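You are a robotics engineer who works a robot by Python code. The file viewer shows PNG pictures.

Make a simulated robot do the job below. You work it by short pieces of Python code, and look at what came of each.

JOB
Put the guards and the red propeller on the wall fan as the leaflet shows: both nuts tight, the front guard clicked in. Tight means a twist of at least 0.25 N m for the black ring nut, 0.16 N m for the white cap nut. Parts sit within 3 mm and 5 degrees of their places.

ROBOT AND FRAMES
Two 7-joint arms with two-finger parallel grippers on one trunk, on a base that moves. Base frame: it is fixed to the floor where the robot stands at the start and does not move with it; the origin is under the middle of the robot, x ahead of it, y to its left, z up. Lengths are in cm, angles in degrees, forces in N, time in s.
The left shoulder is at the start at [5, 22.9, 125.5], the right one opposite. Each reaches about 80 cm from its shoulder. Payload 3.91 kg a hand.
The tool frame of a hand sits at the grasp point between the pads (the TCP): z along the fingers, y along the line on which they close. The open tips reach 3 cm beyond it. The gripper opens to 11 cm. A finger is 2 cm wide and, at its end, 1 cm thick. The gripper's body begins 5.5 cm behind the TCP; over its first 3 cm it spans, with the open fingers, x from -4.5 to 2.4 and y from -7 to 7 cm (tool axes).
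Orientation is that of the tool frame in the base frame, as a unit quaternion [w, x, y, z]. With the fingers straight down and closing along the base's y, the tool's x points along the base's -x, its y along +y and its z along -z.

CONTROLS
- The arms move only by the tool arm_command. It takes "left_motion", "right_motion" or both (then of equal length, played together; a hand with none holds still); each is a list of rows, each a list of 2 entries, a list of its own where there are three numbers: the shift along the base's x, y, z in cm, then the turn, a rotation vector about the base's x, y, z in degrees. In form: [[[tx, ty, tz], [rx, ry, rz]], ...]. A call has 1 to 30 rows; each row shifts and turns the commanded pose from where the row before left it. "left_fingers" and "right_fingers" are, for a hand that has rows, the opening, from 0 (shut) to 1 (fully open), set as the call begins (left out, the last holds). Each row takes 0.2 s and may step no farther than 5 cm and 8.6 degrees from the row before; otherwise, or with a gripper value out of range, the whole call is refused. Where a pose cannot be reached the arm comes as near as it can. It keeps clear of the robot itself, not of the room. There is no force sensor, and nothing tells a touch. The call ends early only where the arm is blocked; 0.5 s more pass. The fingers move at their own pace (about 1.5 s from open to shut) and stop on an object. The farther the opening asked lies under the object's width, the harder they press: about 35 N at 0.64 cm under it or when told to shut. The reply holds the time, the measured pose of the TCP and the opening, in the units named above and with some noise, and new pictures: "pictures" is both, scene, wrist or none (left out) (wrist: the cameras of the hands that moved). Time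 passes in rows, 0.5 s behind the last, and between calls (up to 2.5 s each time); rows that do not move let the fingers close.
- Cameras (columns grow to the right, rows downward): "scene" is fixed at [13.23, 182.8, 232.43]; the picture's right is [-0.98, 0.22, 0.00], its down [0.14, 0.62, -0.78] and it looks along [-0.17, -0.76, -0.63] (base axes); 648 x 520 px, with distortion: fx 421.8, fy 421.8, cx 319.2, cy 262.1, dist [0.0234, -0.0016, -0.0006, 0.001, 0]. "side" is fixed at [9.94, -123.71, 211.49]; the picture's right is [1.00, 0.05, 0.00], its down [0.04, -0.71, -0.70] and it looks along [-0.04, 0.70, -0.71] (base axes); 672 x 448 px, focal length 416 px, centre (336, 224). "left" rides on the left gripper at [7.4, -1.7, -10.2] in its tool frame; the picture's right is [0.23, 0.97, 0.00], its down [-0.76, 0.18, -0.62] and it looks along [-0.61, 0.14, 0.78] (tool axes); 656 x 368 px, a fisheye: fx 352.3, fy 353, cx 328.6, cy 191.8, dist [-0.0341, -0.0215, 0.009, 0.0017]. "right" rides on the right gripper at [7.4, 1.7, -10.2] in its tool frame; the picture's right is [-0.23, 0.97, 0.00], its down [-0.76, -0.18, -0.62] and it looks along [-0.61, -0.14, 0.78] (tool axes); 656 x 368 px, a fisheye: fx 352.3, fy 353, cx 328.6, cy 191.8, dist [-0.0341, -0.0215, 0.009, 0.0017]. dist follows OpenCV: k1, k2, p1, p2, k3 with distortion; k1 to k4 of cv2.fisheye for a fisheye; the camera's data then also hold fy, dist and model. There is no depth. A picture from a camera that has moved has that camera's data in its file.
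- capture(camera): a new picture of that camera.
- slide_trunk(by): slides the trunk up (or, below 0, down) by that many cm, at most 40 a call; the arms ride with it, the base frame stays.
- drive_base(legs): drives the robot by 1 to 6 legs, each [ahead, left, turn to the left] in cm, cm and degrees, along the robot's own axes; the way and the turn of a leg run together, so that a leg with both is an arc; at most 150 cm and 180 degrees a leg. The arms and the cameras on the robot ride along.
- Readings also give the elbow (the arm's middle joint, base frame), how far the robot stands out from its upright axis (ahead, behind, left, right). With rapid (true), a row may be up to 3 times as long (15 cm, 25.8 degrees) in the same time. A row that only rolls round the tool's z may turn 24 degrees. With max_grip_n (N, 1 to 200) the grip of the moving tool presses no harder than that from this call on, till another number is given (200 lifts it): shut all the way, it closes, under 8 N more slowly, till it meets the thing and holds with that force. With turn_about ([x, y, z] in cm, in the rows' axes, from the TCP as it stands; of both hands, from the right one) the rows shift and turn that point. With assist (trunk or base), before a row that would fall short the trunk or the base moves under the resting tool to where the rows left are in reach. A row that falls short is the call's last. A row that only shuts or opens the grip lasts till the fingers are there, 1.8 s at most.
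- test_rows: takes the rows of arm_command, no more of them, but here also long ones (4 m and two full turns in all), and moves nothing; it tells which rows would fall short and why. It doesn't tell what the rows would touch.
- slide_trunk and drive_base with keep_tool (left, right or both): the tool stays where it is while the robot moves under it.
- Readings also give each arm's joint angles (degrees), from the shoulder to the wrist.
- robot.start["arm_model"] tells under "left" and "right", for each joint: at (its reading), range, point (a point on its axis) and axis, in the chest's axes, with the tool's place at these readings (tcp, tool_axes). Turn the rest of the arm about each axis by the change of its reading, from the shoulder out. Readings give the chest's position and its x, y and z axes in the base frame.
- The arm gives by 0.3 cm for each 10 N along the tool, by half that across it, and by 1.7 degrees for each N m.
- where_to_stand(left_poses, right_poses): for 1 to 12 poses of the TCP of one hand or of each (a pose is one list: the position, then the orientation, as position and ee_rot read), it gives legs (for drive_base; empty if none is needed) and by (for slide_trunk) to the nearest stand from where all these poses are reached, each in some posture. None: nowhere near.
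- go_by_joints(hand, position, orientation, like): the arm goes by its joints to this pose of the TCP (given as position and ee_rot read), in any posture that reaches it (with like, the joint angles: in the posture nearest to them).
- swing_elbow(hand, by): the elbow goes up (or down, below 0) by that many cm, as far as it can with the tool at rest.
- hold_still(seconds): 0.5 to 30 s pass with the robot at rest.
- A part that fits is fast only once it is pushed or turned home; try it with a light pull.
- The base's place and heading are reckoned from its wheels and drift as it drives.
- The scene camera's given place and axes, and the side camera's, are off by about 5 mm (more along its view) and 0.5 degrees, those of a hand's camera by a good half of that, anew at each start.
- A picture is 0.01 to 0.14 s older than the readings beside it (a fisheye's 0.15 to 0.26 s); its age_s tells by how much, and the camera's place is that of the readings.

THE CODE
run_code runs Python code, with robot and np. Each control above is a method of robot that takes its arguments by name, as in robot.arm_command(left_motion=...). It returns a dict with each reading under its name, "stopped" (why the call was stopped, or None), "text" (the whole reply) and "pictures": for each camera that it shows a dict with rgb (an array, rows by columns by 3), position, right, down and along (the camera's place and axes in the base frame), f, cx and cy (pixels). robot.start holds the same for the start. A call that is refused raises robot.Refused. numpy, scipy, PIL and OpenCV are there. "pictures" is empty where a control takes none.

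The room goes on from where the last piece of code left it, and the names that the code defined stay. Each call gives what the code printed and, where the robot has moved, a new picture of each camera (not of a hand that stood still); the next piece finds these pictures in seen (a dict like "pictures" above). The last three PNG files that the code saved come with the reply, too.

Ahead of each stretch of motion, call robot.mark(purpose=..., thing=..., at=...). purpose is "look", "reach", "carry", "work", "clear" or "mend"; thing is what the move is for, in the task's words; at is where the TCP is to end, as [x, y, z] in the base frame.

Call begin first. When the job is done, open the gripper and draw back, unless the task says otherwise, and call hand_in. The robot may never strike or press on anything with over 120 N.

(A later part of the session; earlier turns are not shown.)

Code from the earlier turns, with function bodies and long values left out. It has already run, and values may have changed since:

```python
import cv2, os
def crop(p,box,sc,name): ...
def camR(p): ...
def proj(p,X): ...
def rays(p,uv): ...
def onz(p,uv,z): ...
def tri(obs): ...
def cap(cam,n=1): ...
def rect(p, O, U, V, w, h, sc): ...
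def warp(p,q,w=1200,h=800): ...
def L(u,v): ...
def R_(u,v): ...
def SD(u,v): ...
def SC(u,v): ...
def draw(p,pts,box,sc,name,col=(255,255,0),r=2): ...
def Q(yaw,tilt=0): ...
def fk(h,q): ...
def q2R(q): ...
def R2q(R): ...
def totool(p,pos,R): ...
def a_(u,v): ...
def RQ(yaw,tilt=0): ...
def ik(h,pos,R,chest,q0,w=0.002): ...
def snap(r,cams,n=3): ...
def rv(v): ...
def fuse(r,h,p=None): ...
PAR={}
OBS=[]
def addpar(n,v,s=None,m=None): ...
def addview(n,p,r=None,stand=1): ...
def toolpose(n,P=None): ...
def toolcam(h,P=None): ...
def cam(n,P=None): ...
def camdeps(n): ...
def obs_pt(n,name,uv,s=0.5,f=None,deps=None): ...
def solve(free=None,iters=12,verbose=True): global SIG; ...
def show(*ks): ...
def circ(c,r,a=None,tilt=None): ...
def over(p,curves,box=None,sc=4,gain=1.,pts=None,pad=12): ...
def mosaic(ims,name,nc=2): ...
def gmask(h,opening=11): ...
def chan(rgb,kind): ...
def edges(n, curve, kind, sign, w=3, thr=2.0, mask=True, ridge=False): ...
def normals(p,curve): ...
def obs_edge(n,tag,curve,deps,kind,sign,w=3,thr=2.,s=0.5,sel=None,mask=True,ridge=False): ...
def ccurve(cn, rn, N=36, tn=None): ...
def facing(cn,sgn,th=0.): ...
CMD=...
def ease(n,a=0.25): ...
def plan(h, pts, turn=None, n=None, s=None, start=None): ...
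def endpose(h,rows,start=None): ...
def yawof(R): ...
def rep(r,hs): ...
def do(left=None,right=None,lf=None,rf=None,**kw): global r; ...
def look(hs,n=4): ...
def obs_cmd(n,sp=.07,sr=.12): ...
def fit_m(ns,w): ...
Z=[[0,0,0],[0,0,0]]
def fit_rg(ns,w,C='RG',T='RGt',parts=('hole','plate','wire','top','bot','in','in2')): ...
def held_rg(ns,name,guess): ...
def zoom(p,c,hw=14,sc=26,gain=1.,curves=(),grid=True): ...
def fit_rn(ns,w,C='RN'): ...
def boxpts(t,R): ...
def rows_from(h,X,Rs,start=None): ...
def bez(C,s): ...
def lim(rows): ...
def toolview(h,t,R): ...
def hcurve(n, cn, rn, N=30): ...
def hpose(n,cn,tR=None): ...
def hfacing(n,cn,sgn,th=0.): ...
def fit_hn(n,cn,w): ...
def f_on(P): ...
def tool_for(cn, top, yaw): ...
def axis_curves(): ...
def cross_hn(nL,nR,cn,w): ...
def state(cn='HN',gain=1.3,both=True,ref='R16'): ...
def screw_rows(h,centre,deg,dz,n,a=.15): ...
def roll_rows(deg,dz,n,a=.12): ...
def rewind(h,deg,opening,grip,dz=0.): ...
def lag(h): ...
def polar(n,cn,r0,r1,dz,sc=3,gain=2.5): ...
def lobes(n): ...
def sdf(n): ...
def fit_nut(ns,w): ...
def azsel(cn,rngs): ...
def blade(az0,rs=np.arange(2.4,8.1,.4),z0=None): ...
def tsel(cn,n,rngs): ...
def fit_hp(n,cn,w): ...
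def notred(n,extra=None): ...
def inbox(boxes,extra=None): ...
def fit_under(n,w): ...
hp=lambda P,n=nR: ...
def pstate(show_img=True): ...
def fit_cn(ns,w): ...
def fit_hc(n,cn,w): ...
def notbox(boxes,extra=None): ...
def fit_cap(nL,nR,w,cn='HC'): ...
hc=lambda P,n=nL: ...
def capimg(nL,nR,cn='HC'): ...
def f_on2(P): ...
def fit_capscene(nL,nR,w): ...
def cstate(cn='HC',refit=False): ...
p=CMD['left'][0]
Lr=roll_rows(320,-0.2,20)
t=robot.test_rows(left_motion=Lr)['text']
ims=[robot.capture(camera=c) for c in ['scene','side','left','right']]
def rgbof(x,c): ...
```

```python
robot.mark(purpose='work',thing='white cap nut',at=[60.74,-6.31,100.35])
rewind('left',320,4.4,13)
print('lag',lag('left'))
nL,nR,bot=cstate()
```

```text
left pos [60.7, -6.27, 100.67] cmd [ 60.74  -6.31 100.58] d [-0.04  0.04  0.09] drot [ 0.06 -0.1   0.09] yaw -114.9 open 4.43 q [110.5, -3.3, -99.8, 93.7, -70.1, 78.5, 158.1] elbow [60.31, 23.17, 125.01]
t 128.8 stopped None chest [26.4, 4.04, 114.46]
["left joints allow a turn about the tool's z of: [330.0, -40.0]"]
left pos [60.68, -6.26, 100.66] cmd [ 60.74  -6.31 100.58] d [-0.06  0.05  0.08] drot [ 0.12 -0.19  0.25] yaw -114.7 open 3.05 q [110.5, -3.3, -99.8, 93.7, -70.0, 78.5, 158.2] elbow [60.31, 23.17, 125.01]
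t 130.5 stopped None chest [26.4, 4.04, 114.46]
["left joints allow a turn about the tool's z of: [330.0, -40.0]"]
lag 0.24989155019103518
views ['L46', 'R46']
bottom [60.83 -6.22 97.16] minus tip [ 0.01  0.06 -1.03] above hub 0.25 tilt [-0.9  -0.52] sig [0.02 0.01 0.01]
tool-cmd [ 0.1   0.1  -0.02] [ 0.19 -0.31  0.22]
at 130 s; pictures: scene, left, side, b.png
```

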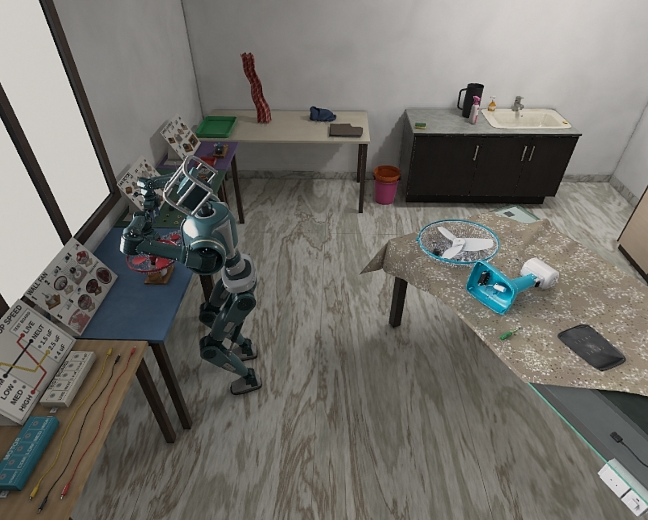

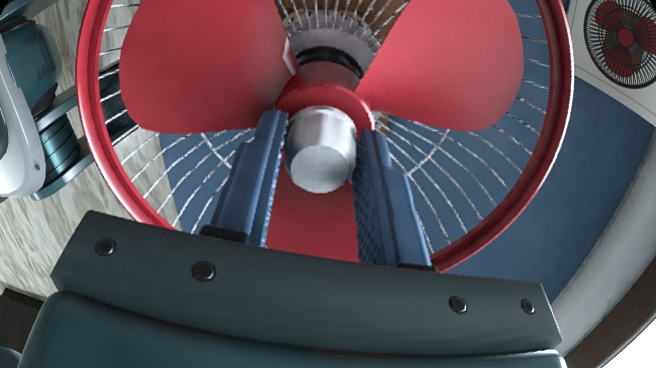

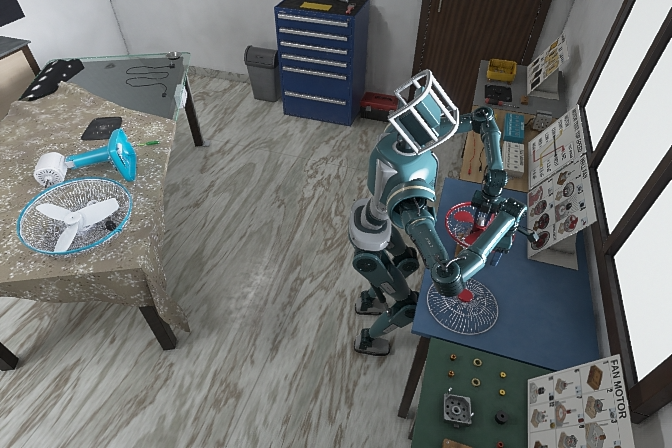

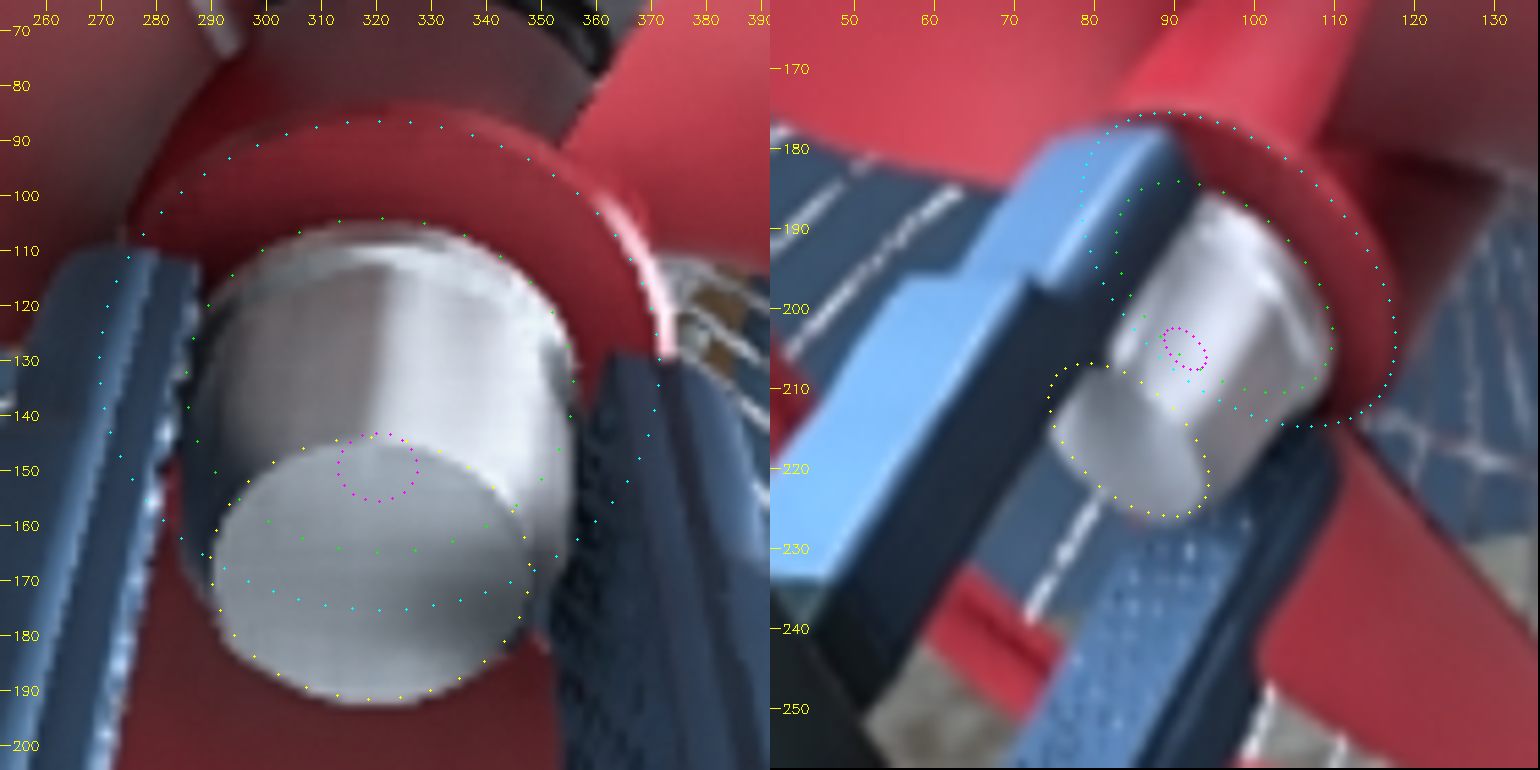

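```python
rows=roll_rows(240,-0.2,13,.12); print(lim(rows))
do(left=rows,rapid=True)
print('lag',lag('left'))
nL,nR,bot=cstate()
```

```text
(np.float64(0.02), np.float64(20.56))
left pos [60.79, -6.24, 100.54] cmd [ 60.74  -6.31 100.38] d [0.05 0.07 0.16] drot [ 0.1   0.23 -0.3 ] yaw 4.7 open 3.05 q [96.2, -2.6, -86.7, 93.5, -83.4, 92.6, -79.2] elbow [62.19, 23.85, 117.96]
t 133.8 stopped None chest [26.36, 4.05, 114.47]
["left joints allow a turn about the tool's z of: [90.0, -280.0]"]
lag -0.30015976356964574
views ['L47', 'R47']
bottom [60.77 -6.28 97.1 ] minus tip [-0.05 -0.   -1.09] above hub 0.19 tilt [ 0.79 -0.4 ] sig [0.01 0.02 0.01]
tool-cmd [0.02 0.04 0.13] [ 0.05  0.22 -0.29]
at 134 s; pictures: scene, left, side, b.png
```

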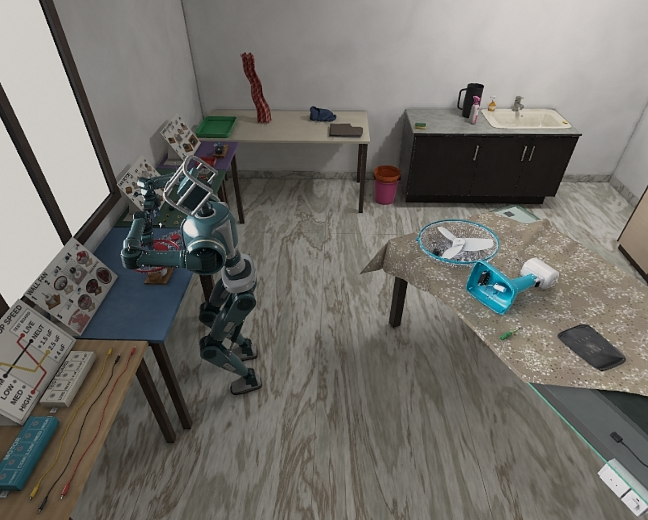

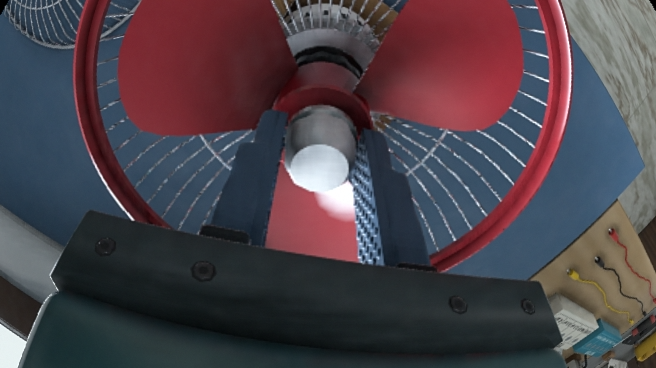

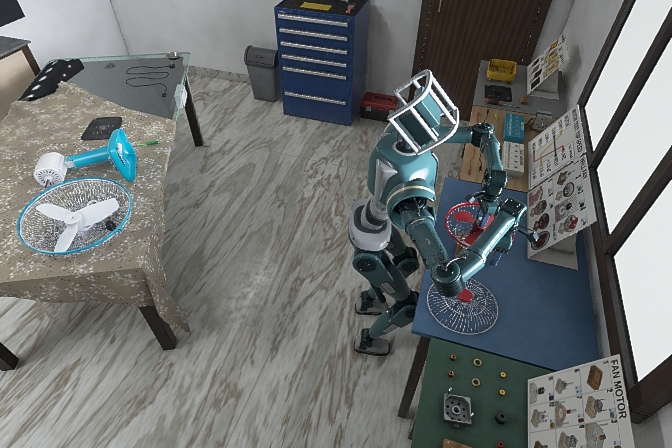

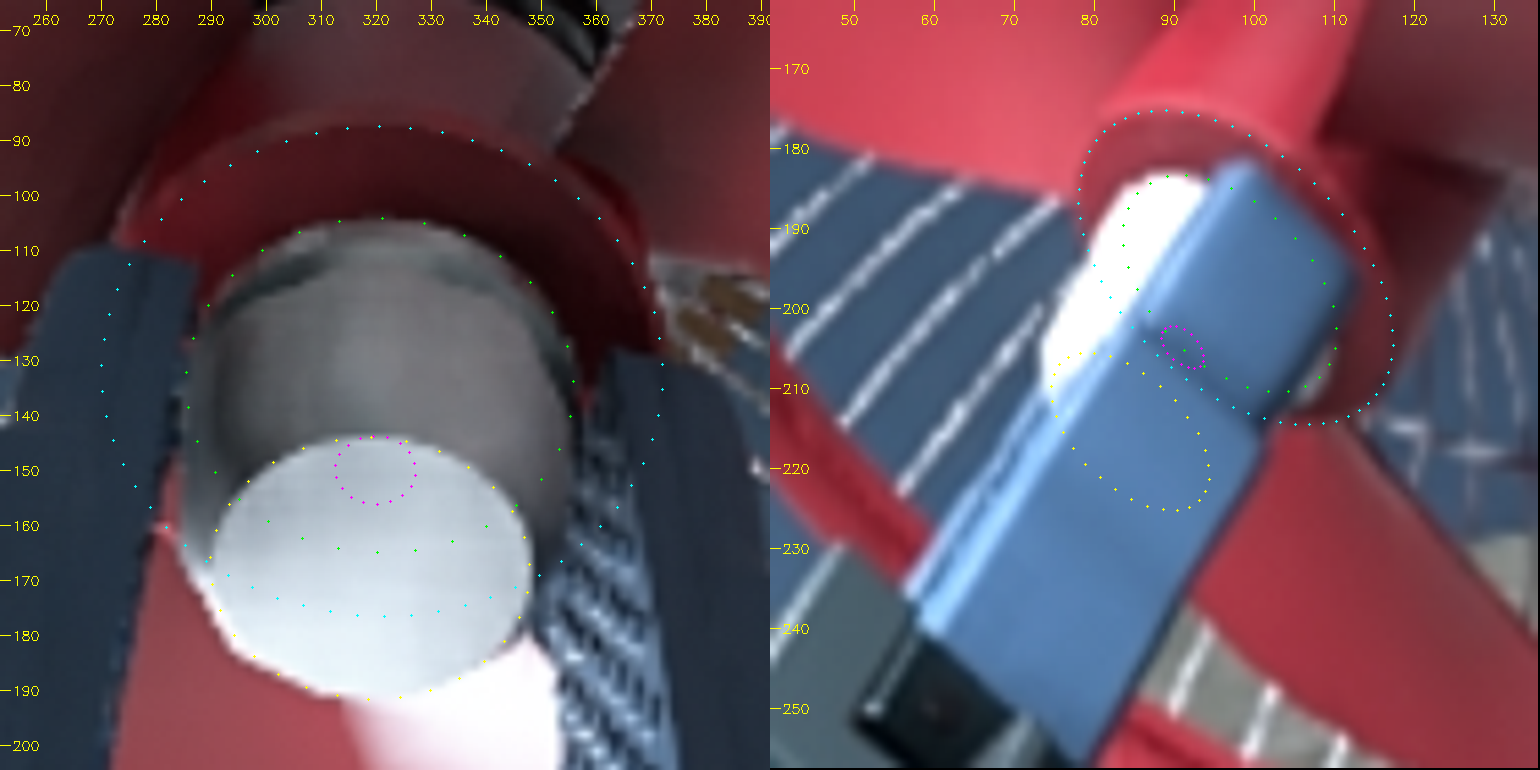

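```python
print([b['tag'] for b in OBS if 'HC' in b['deps']])
ims=[over(n,[circ(PAR['HUB'],2.27)],(0,30,260,300),3) for n in ('R45','R46','R47')]
mosaic(ims,'a.png',3)
```

```text
[('L42', 'hc_near'), ('L42', 'hc_near2'), ('L41', 'on table'), ('L42', 'hc_far'), ('L42', 'hc_bot'), ('R42', 'hc_far'), ('R42', 'hc_bot')]
at 134 s; pictures: none, as the robot has not moved
```

```python
def capfit(nL,nR=None):
    cn='HC_'+nL; addpar(cn,PAR['HC'],[.2,.2,.3,.3,.3],m=np.r_[PAR['HC'][:3],0,0])
    for w in (4,2,2):
        fit_cap(nL,None,w,cn); solve([cn],verbose=False)
    top,ax=hpose(nL,cn); bot=top+PAR['cb'][1]*ax
    print(nL,PAR[cn],'bottom',bot,'above hub %.2f'%(bot[2]-PAR['HUB'][2]),SIG[cn][:3]); return cn
for n in ['L43','L44','L45','L46','L47']:
    try: capfit(n)
    except Exception as e: print(n,e)
ims=[over(n,[circ(PAR['HUB'],2.27)],(0,30,260,300),2.6) for n in ('R45','R46','R47')]
ims+=[over(n,[circ(PAR['HUB'],2.27)],(190,0,450,220),2.6,gain=1.5) for n in ('L45','L46','L47')]
mosaic(ims,'c.png',3)
```

```text
L43 [-0.02 -0.05  0.88 -0.09  0.04] bottom [60.8  -6.26 98.53] above hub 1.63 [0.02 0.01 0.03]
L44 [-0.02 -0.04  0.89 -0.09  0.03] bottom [60.76 -6.27 97.67] above hub 0.76 [0.02 0.01 0.03]
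L45 [ 0.02 -0.05  0.87 -0.    0.02] bottom [60.76 -6.2  97.32] above hub 0.41 [0.02 0.01 0.03]
L46 [-0.02 -0.04  0.82 -0.02  0.02] bottom [60.81 -6.2  97.26] above hub 0.35 [0.02 0.01 0.03]
L47 [-0.01 -0.06  0.85 -0.16  0.04] bottom [60.76 -6.32 97.17] above hub 0.26 [0.03 0.01 0.04]
at 134 s; pictures: none, as the robot has not moved
```

```python
import os
print(os.getcwd(), [(f,os.path.getmtime(f),os.path.getsize(f)) for f in os.listdir('.') if f.endswith('.png')][:20])
mosaic(ims,'d.png',3)
```

```text
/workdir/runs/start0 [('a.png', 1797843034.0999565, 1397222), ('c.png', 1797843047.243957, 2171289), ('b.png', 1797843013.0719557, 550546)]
at 134 s; pictures: none, as the robot has not moved
```

View /workdir/runs/start0/c.png

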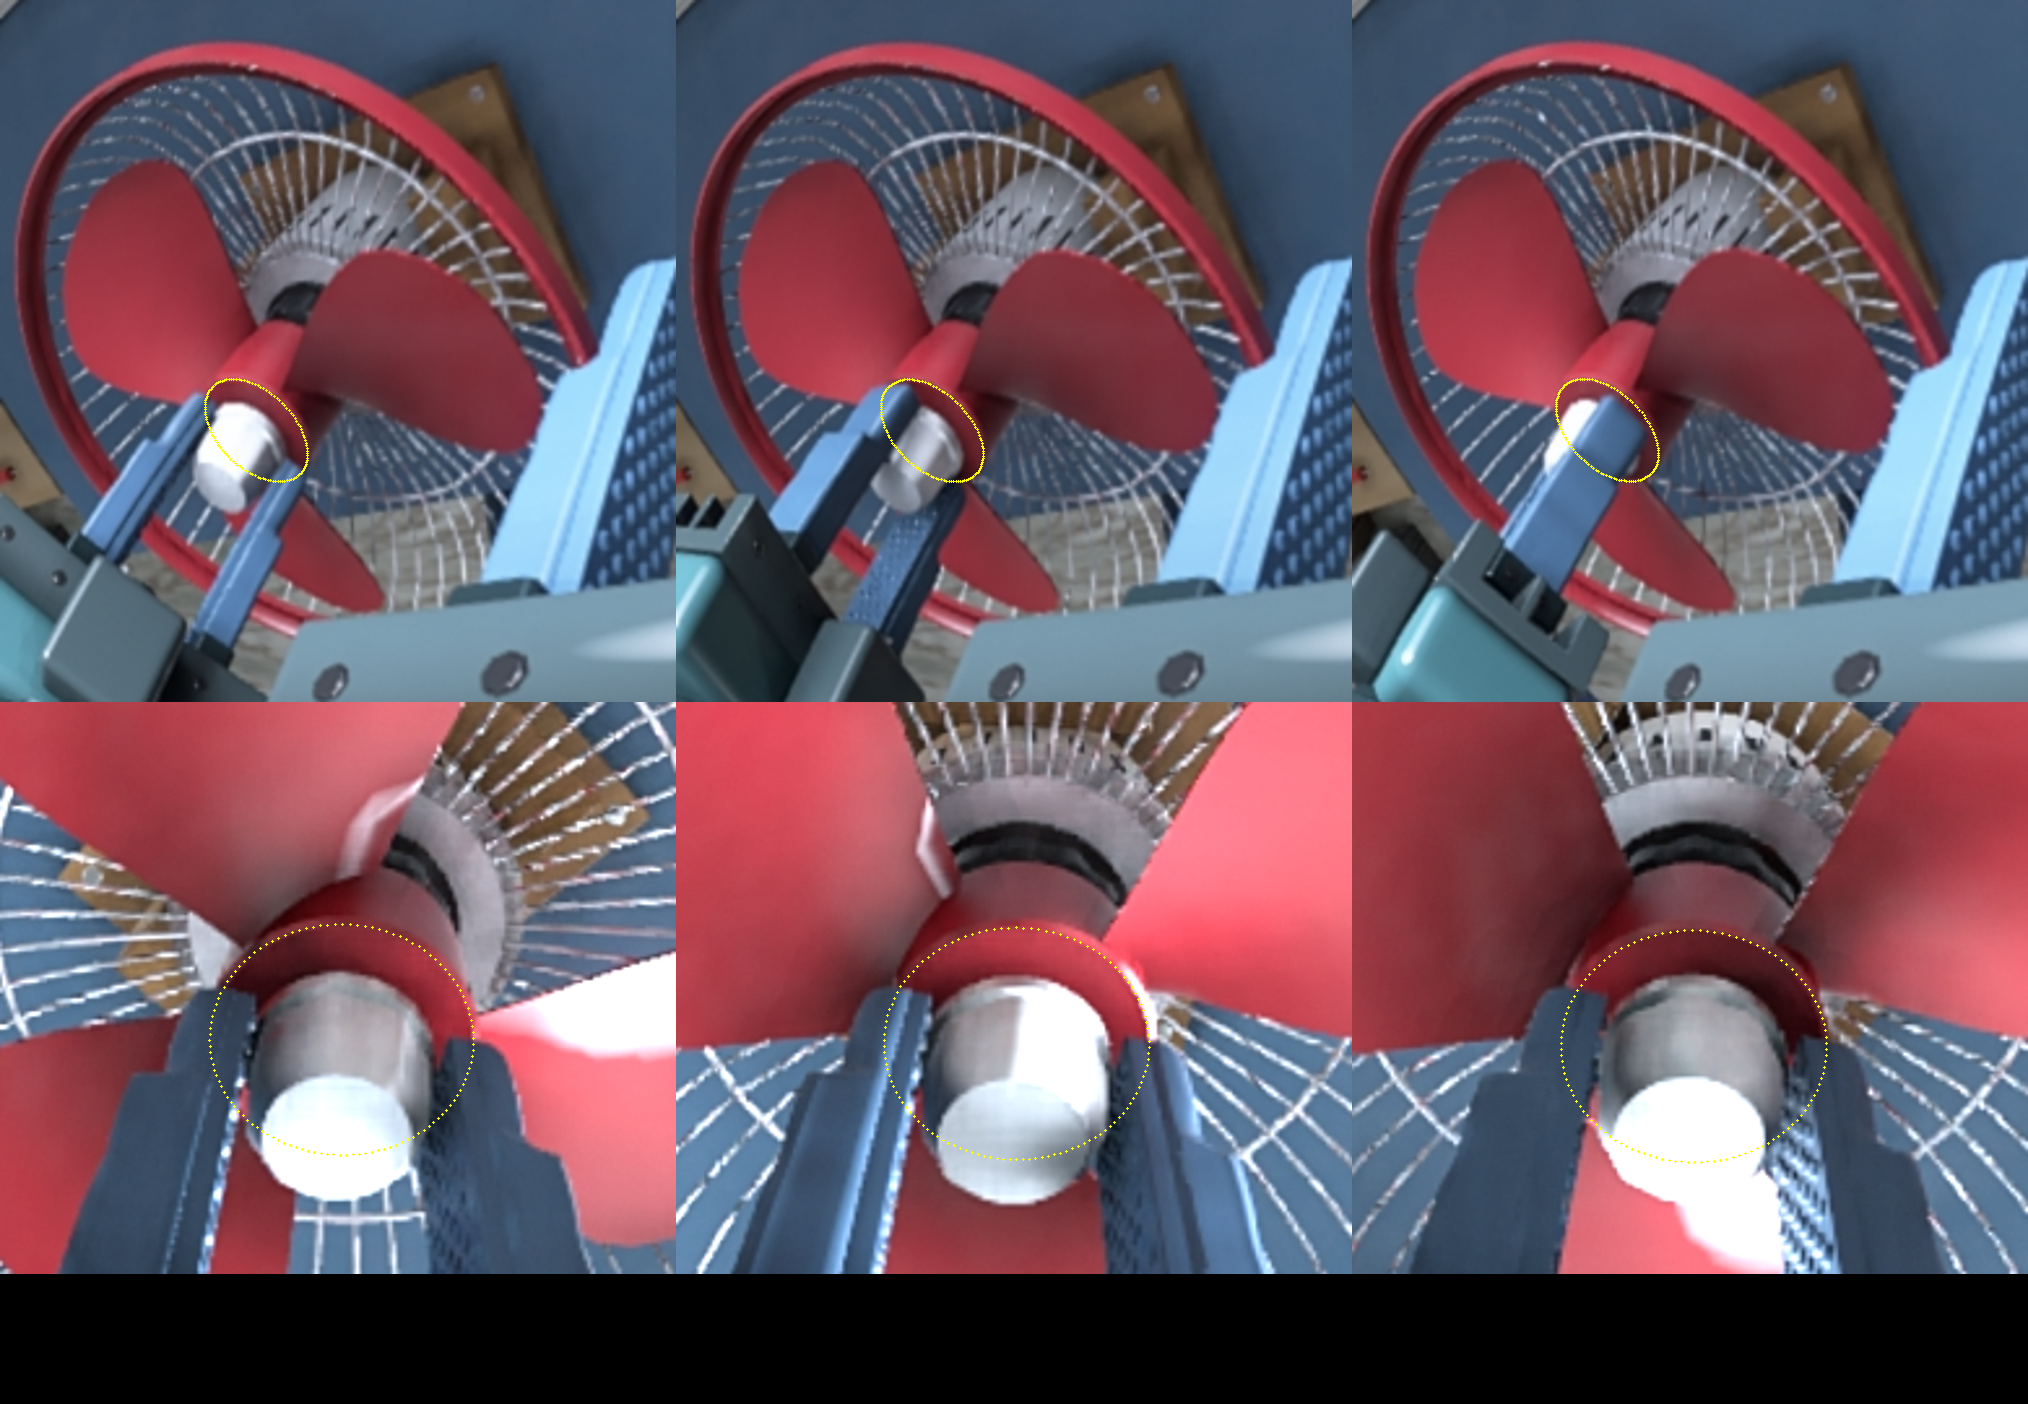

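```python
rows=roll_rows(82,-0.02,5,.15); print(lim(rows))
do(left=rows,rapid=True)
print('lag',lag('left'))
nL,nR,bot=cstate(); capfit(nL)
mosaic([over(n,[circ(PAR['HUB'],2.27)],(0,30,260,300),2) for n in ('R47',nR)],'a.png',2)
```

```text
(np.float64(0.0), np.float64(18.71))
left pos [60.81, -6.18, 100.47] cmd [ 60.74  -6.31 100.36] d [0.07 0.13 0.11] drot [-0.09  0.07 -0.18] yaw -77.2 open 3.05 q [94.0, -2.5, -84.7, 93.8, -85.6, 94.6, -160.6] elbow [62.17, 23.62, 116.98]
t 135.8 stopped None chest [26.39, 4.04, 114.47]
["left joints allow a turn about the tool's z of: [10.0, -360.0]"]
lag -0.17689058270658167
views ['L48', 'R48']
bottom [60.8  -6.25 97.06] minus tip [-0.02  0.02 -1.12] above hub 0.15 tilt [-0.26 -0.53] sig [0.02 0.02 0.01]
tool-cmd [0.07 0.09 0.11] [-0.08  0.   -0.14]
L48 [-0.   -0.04  0.84 -0.06  0.04] bottom [60.77 -6.24 97.14] above hub 0.24 [0.02 0.01 0.03]
at 136 s; pictures: scene, left, side, b.png, a.png
```

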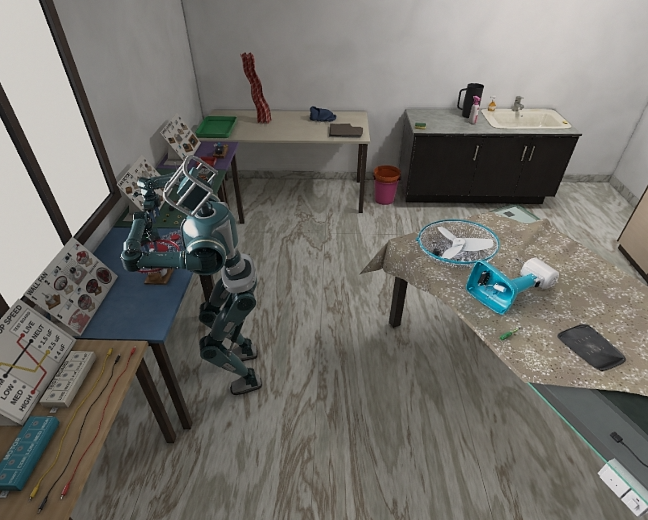

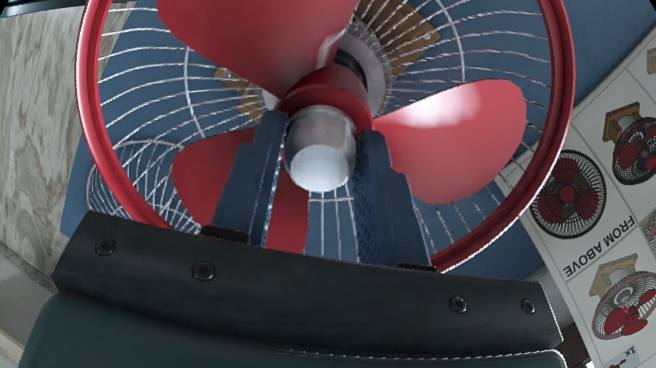

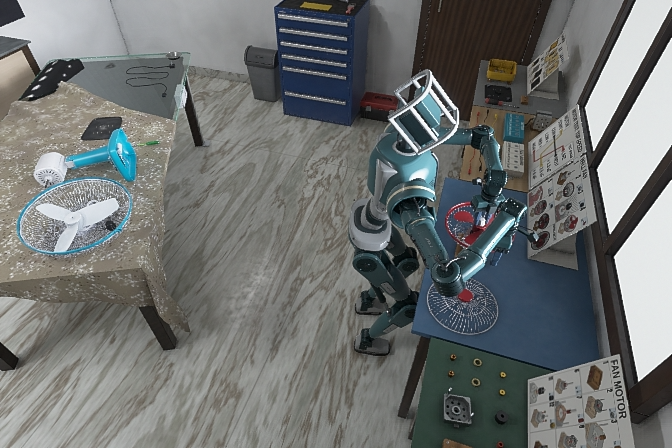

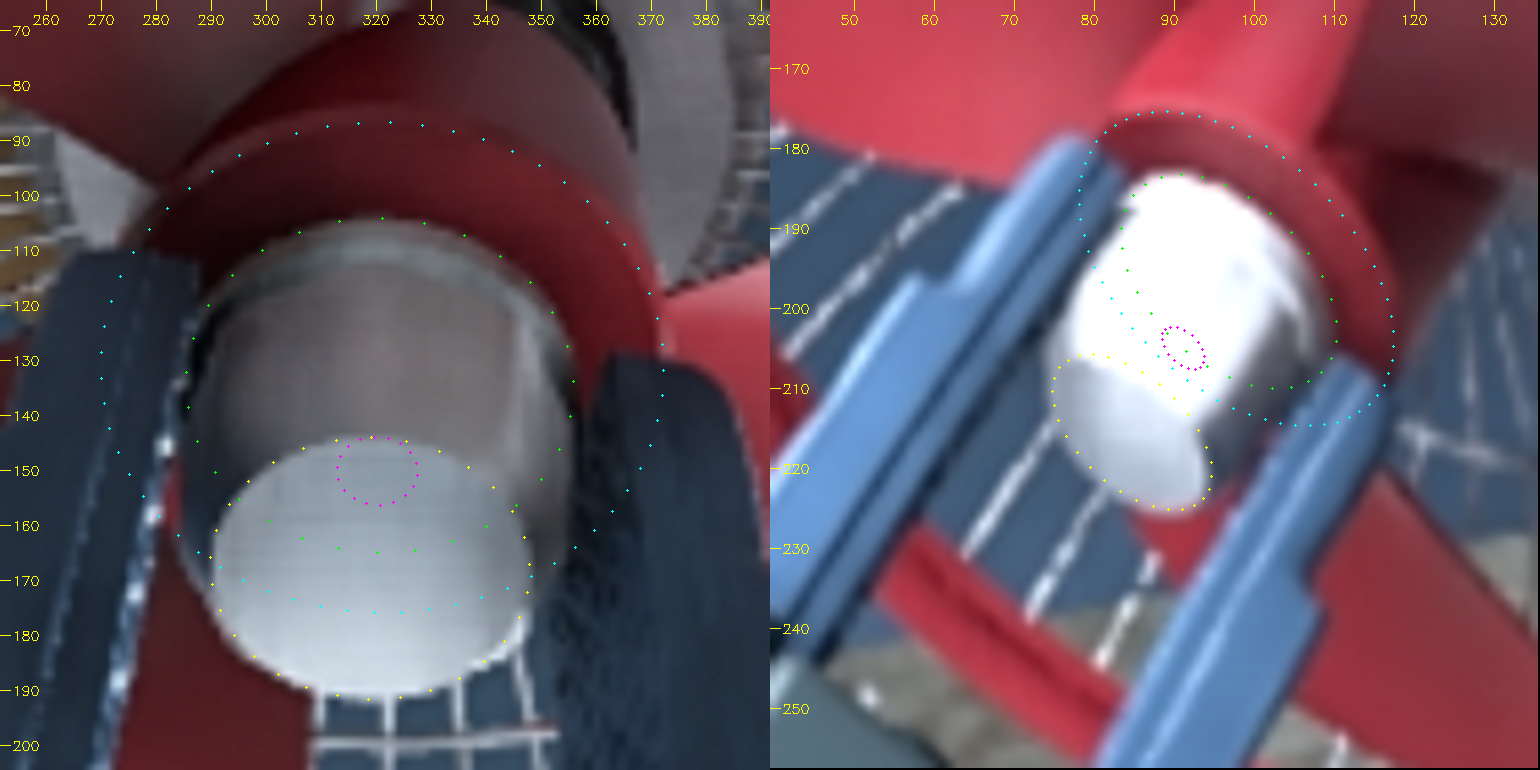

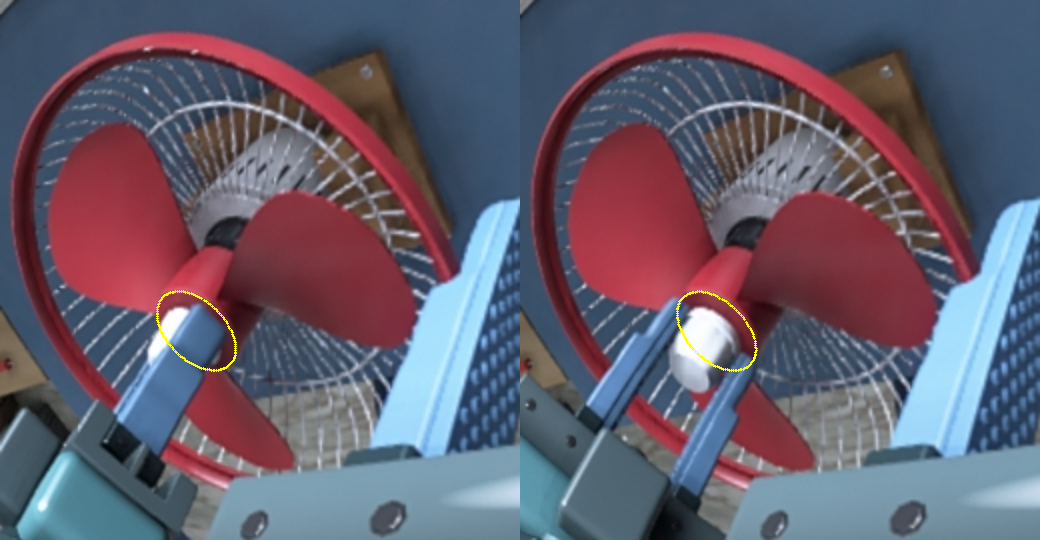

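```python
robot.mark(purpose='work',thing='white cap nut',at=[60.74,-6.31,100.25])
rewind('left',322,4.4,13)
rows=roll_rows(220,-0.1,12,.12); print(lim(rows))
do(left=rows,rapid=True)
print('lag',lag('left'))
nL,nR,bot=cstate(); capfit(nL)
mosaic([over(n,[circ(PAR['HUB'],2.27)],(0,30,260,300),2) for n in ('R48',nR)],'a.png',2)
```

```text
left pos [60.79, -6.26, 100.36] cmd [ 60.74  -6.31 100.36] d [0.05 0.05 0.  ] drot [ 0.22 -0.13  0.19] yaw -114.8 open 4.45 q [109.6, -3.3, -99.4, 93.8, -70.8, 78.9, 158.5] elbow [60.58, 23.44, 124.57]
t 140.0 stopped None chest [26.4, 4.04, 114.45]
["left joints allow a turn about the tool's z of: [330.0, -40.0]"]
left pos [60.82, -6.28, 100.37] cmd [ 60.74  -6.31 100.36] d [0.08 0.03 0.01] drot [-0.04 -0.16  0.09] yaw -114.9 open 3.06 q [109.7, -3.3, -99.4, 93.8, -70.9, 78.9, 158.6] elbow [60.58, 23.44, 124.57]
t 141.7 stopped None chest [26.43, 4.03, 114.45]
["left joints allow a turn about the tool's z of: [330.0, -40.0]"]
(np.float64(0.01), np.float64(20.39))
left pos [60.75, -6.27, 100.36] cmd [ 60.74  -6.31 100.26] d [0.01 0.04 0.1 ] drot [-0.11 -0.02 -0.18] yaw 24.8 open 3.05 q [96.7, -2.4, -87.5, 93.8, -83.2, 91.6, -59.0] elbow [62.16, 23.86, 118.32]
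t 144.6 stopped None chest [26.4, 4.04, 114.45]
["left joints allow a turn about the tool's z of: [110.0, -260.0]"]
lag -0.1782298502182197
views ['L49', 'R49']
bottom [60.82 -6.27 96.85] minus tip [-0.    0.   -1.34] above hub -0.06 tilt [ 0.62 -0.  ] sig [0.01 0.02 0.01]
tool-cmd [ 0.05  0.05 -0.  ] [-0.13 -0.03 -0.2 ]
L49 [ 0.09 -0.08  0.61 -0.14  0.05] bottom [60.74 -6.38 97.17] above hub 0.26 [0.03 0.01 0.04]
at 145 s; pictures: scene, left, side, b.png, a.png
```

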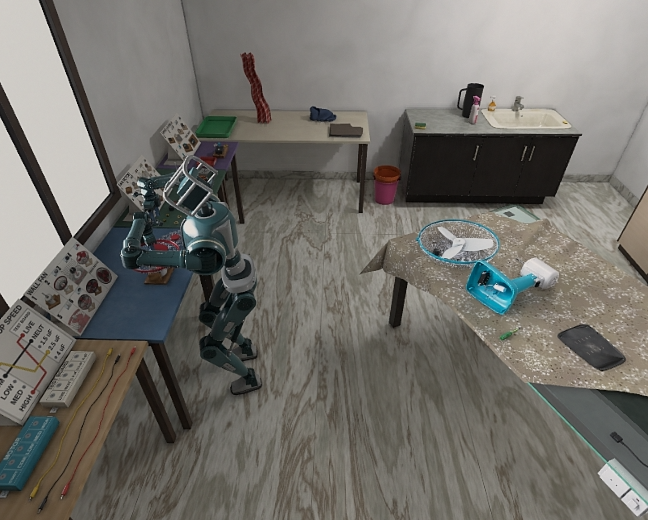

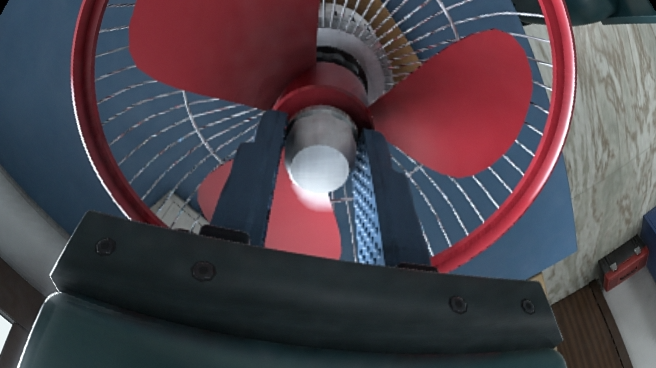

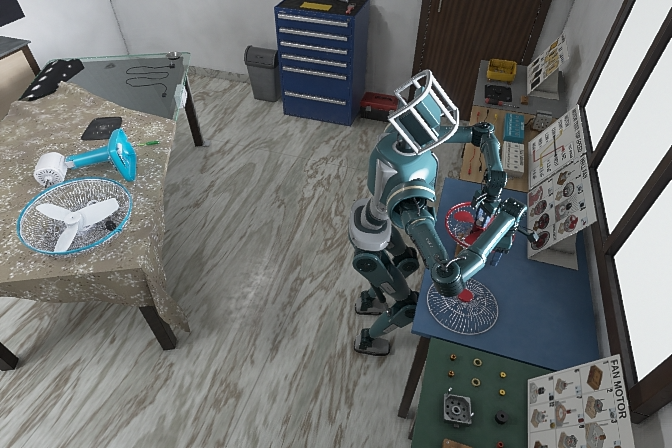

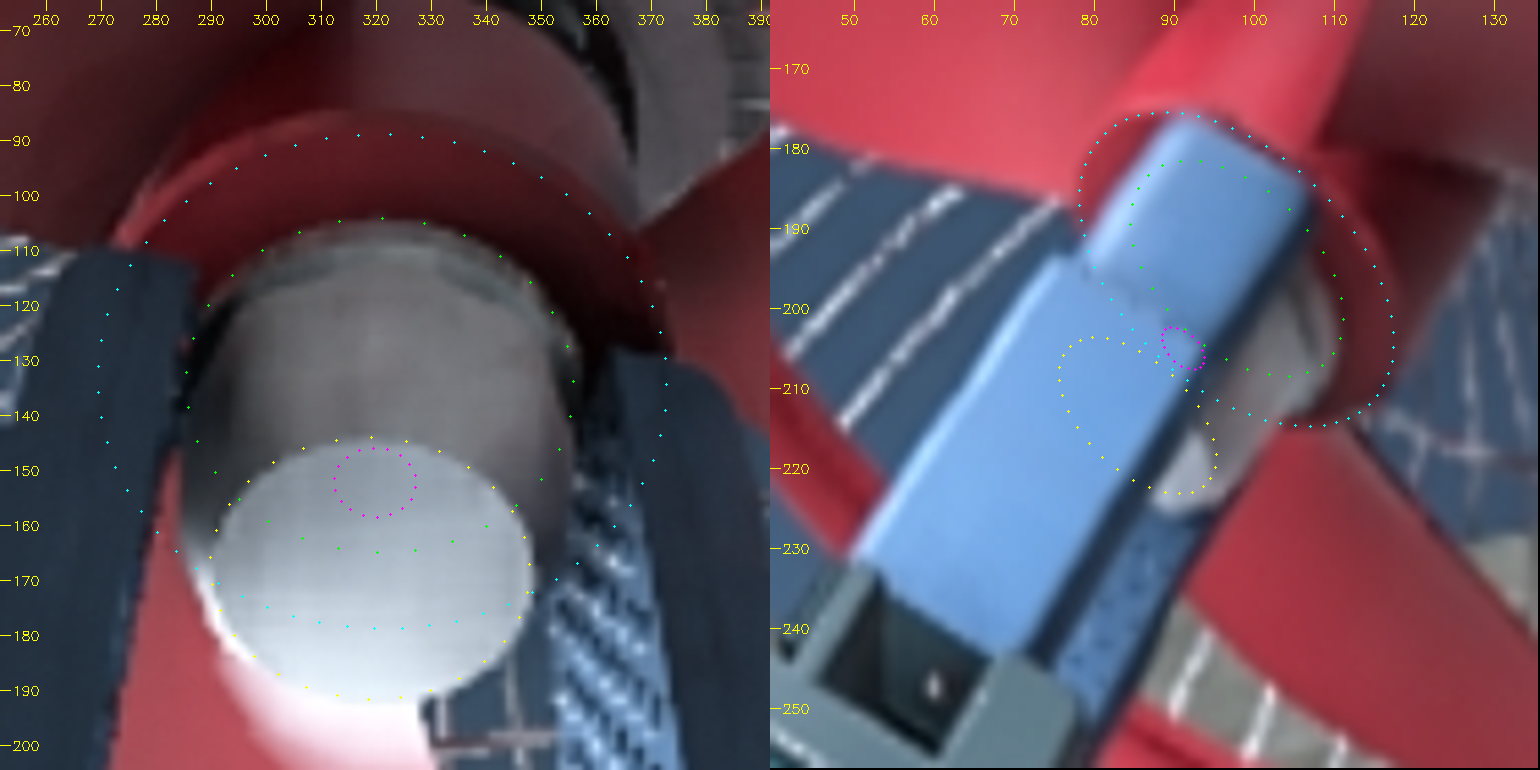

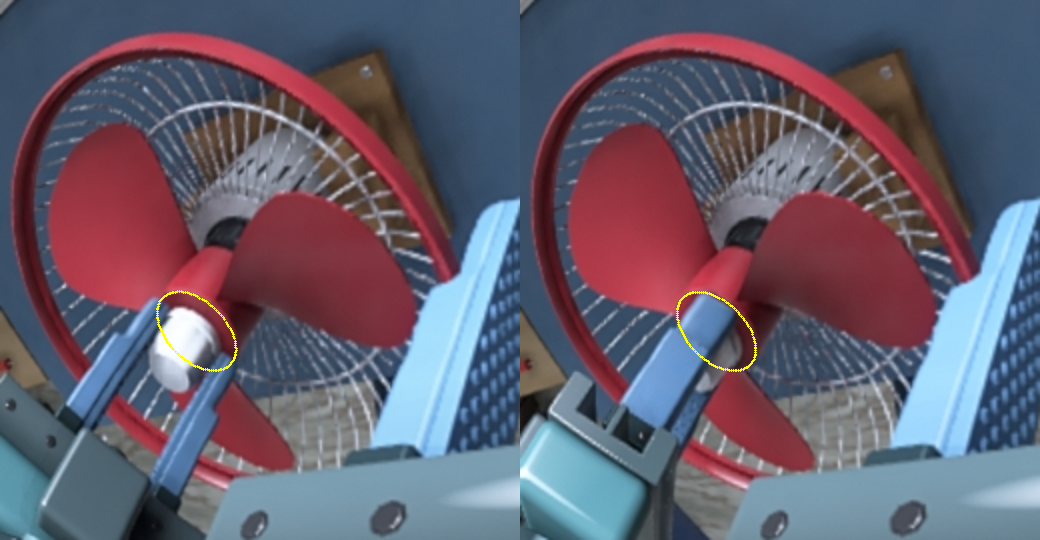

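```python
ims=[]
for n in ('R44','R45','R46','R47','R48','R49'):
    top=np.array([60.82,-6.27,96.91+2.49])
    im=over(n,[circ(top+[0,0,.25],1.1,np.arange(0,360,15)),circ(top+[0,0,.25-2.49],1.54,np.arange(0,360,15)),circ(PAR['HUB'],2.27,np.arange(0,360,10))],(65,168,125,238),8)
    ims.append(im)
mosaic(ims,'a.png',3)
```

```text
at 145 s; pictures: a.png
```

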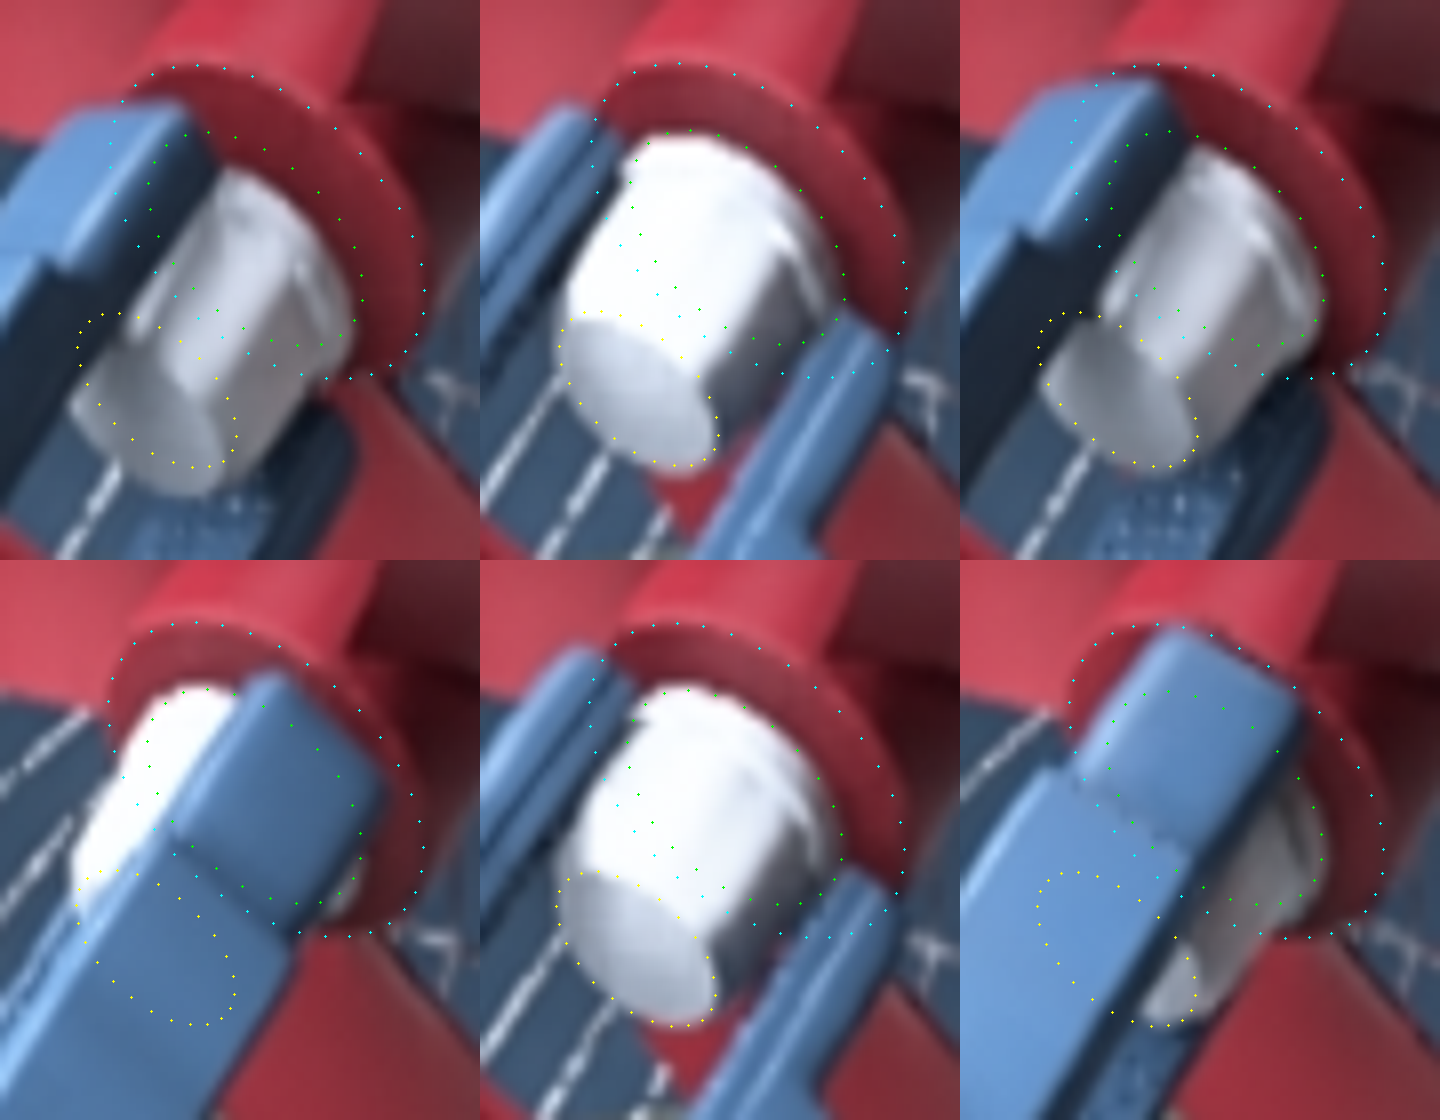

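```python
ims=[]
for n in ('L41','L42','L43','L44','L45','L46','L47','L48','L49'):
    p=cam(n); a=p['rgb'][80:200,265:380].astype(float)
    g=a[25:105,25:90]; lo,hi=np.percentile(g,1),np.percentile(g,99.5)
    a=np.clip((a-lo)/(hi-lo),0,1)**.7*255
    im=cv2.resize(a.astype(np.uint8),None,fx=3.4,fy=3.4,interpolation=cv2.INTER_CUBIC); cv2.putText(im,n+' %.0f'%yawof(toolpose(n)[1]),(5,20),0,.6,(255,255,0),2); ims.append(im)
mosaic(ims,'a.png',3)
```

```text
at 145 s; pictures: a.png
```

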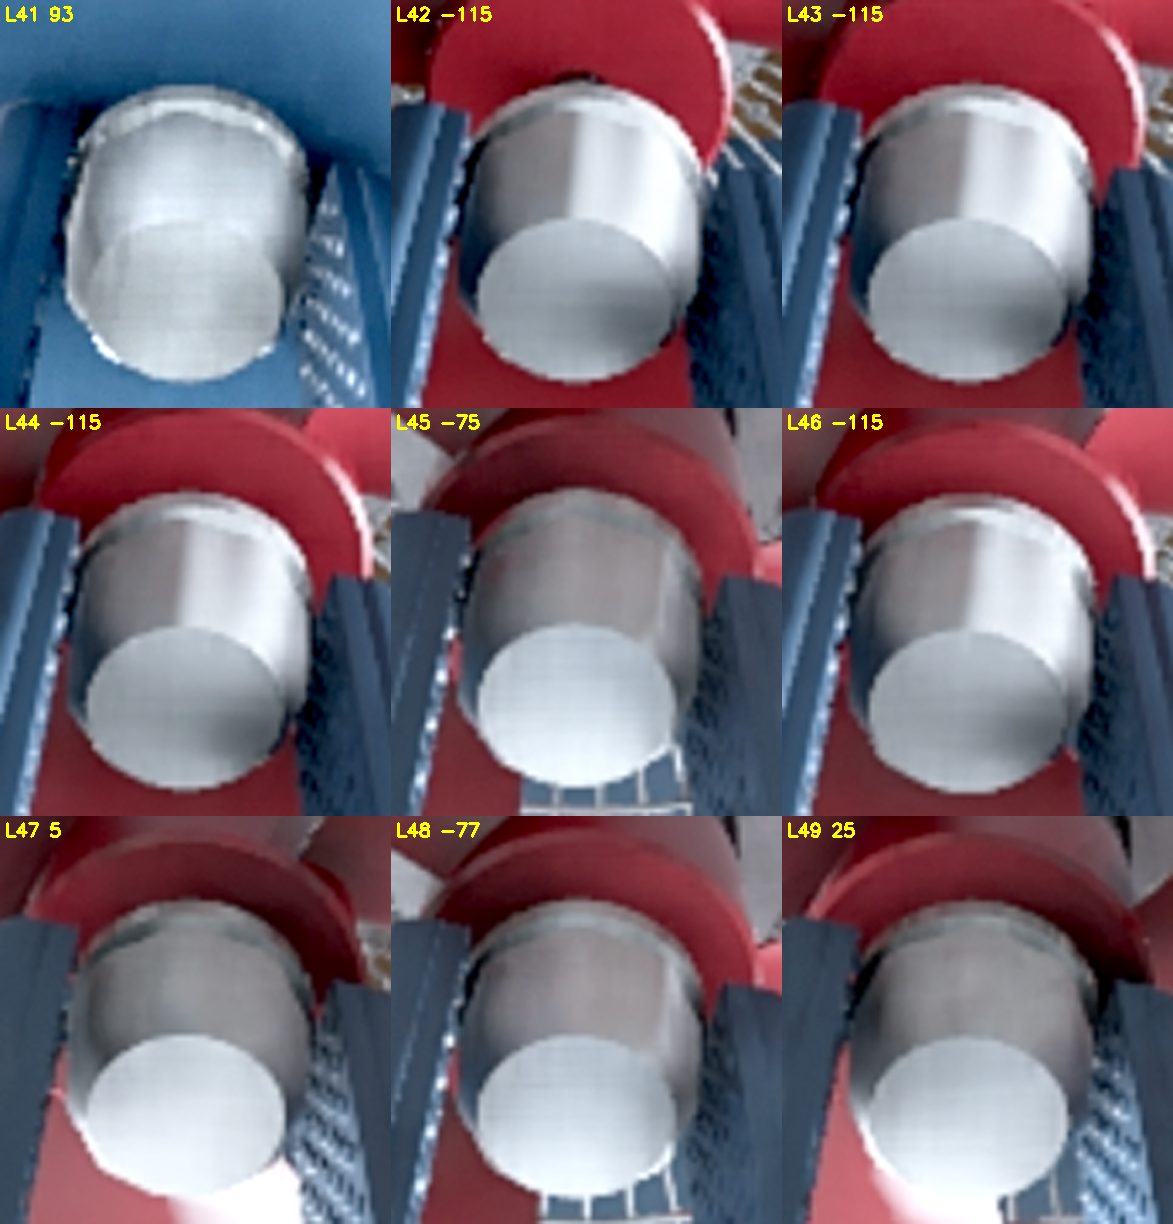

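```python
robot.mark(purpose='work',thing='white cap nut',at=[60.74,-6.31,100.26])
do(left=[Z]+roll_rows(10,0,3,.2),lf=0,max_grip_n=26)
print('lag',lag('left'))
nL,nR,bot=cstate(); capfit(nL)
mosaic([over(n,[circ(PAR['HUB'],2.27)],(0,30,260,300),2) for n in ('R48',nR)],'a.png',2)
```

```text
left pos [60.75, -6.28, 100.36] cmd [ 60.74  -6.31 100.26] d [0.01 0.03 0.1 ] drot [-0.11 -0.01  0.17] yaw 15.2 open 3.02 q [96.3, -2.4, -87.2, 93.8, -83.5, 92.0, -68.6] elbow [62.0, 23.67, 118.07]
t 145.8 stopped None chest [26.4, 4.04, 114.45]
["left joints allow a turn about the tool's z of: [100.0, -270.0]"]
lag 0.17435873491601026
views ['L50', 'R50']
bottom [60.83 -6.28 96.84] minus tip [ 0.01 -0.01 -1.34] above hub -0.07 tilt [ 0.63 -0.16] sig [0.01 0.02 0.01]
tool-cmd [ 0.06  0.04 -0.01] [-0.08  0.    0.09]
L50 [ 0.08 -0.06  0.63 -0.11  0.05] bottom [60.73 -6.35 97.14] above hub 0.23 [0.03 0.01 0.04]
at 146 s; pictures: scene, left, side, b.png, a.png
```

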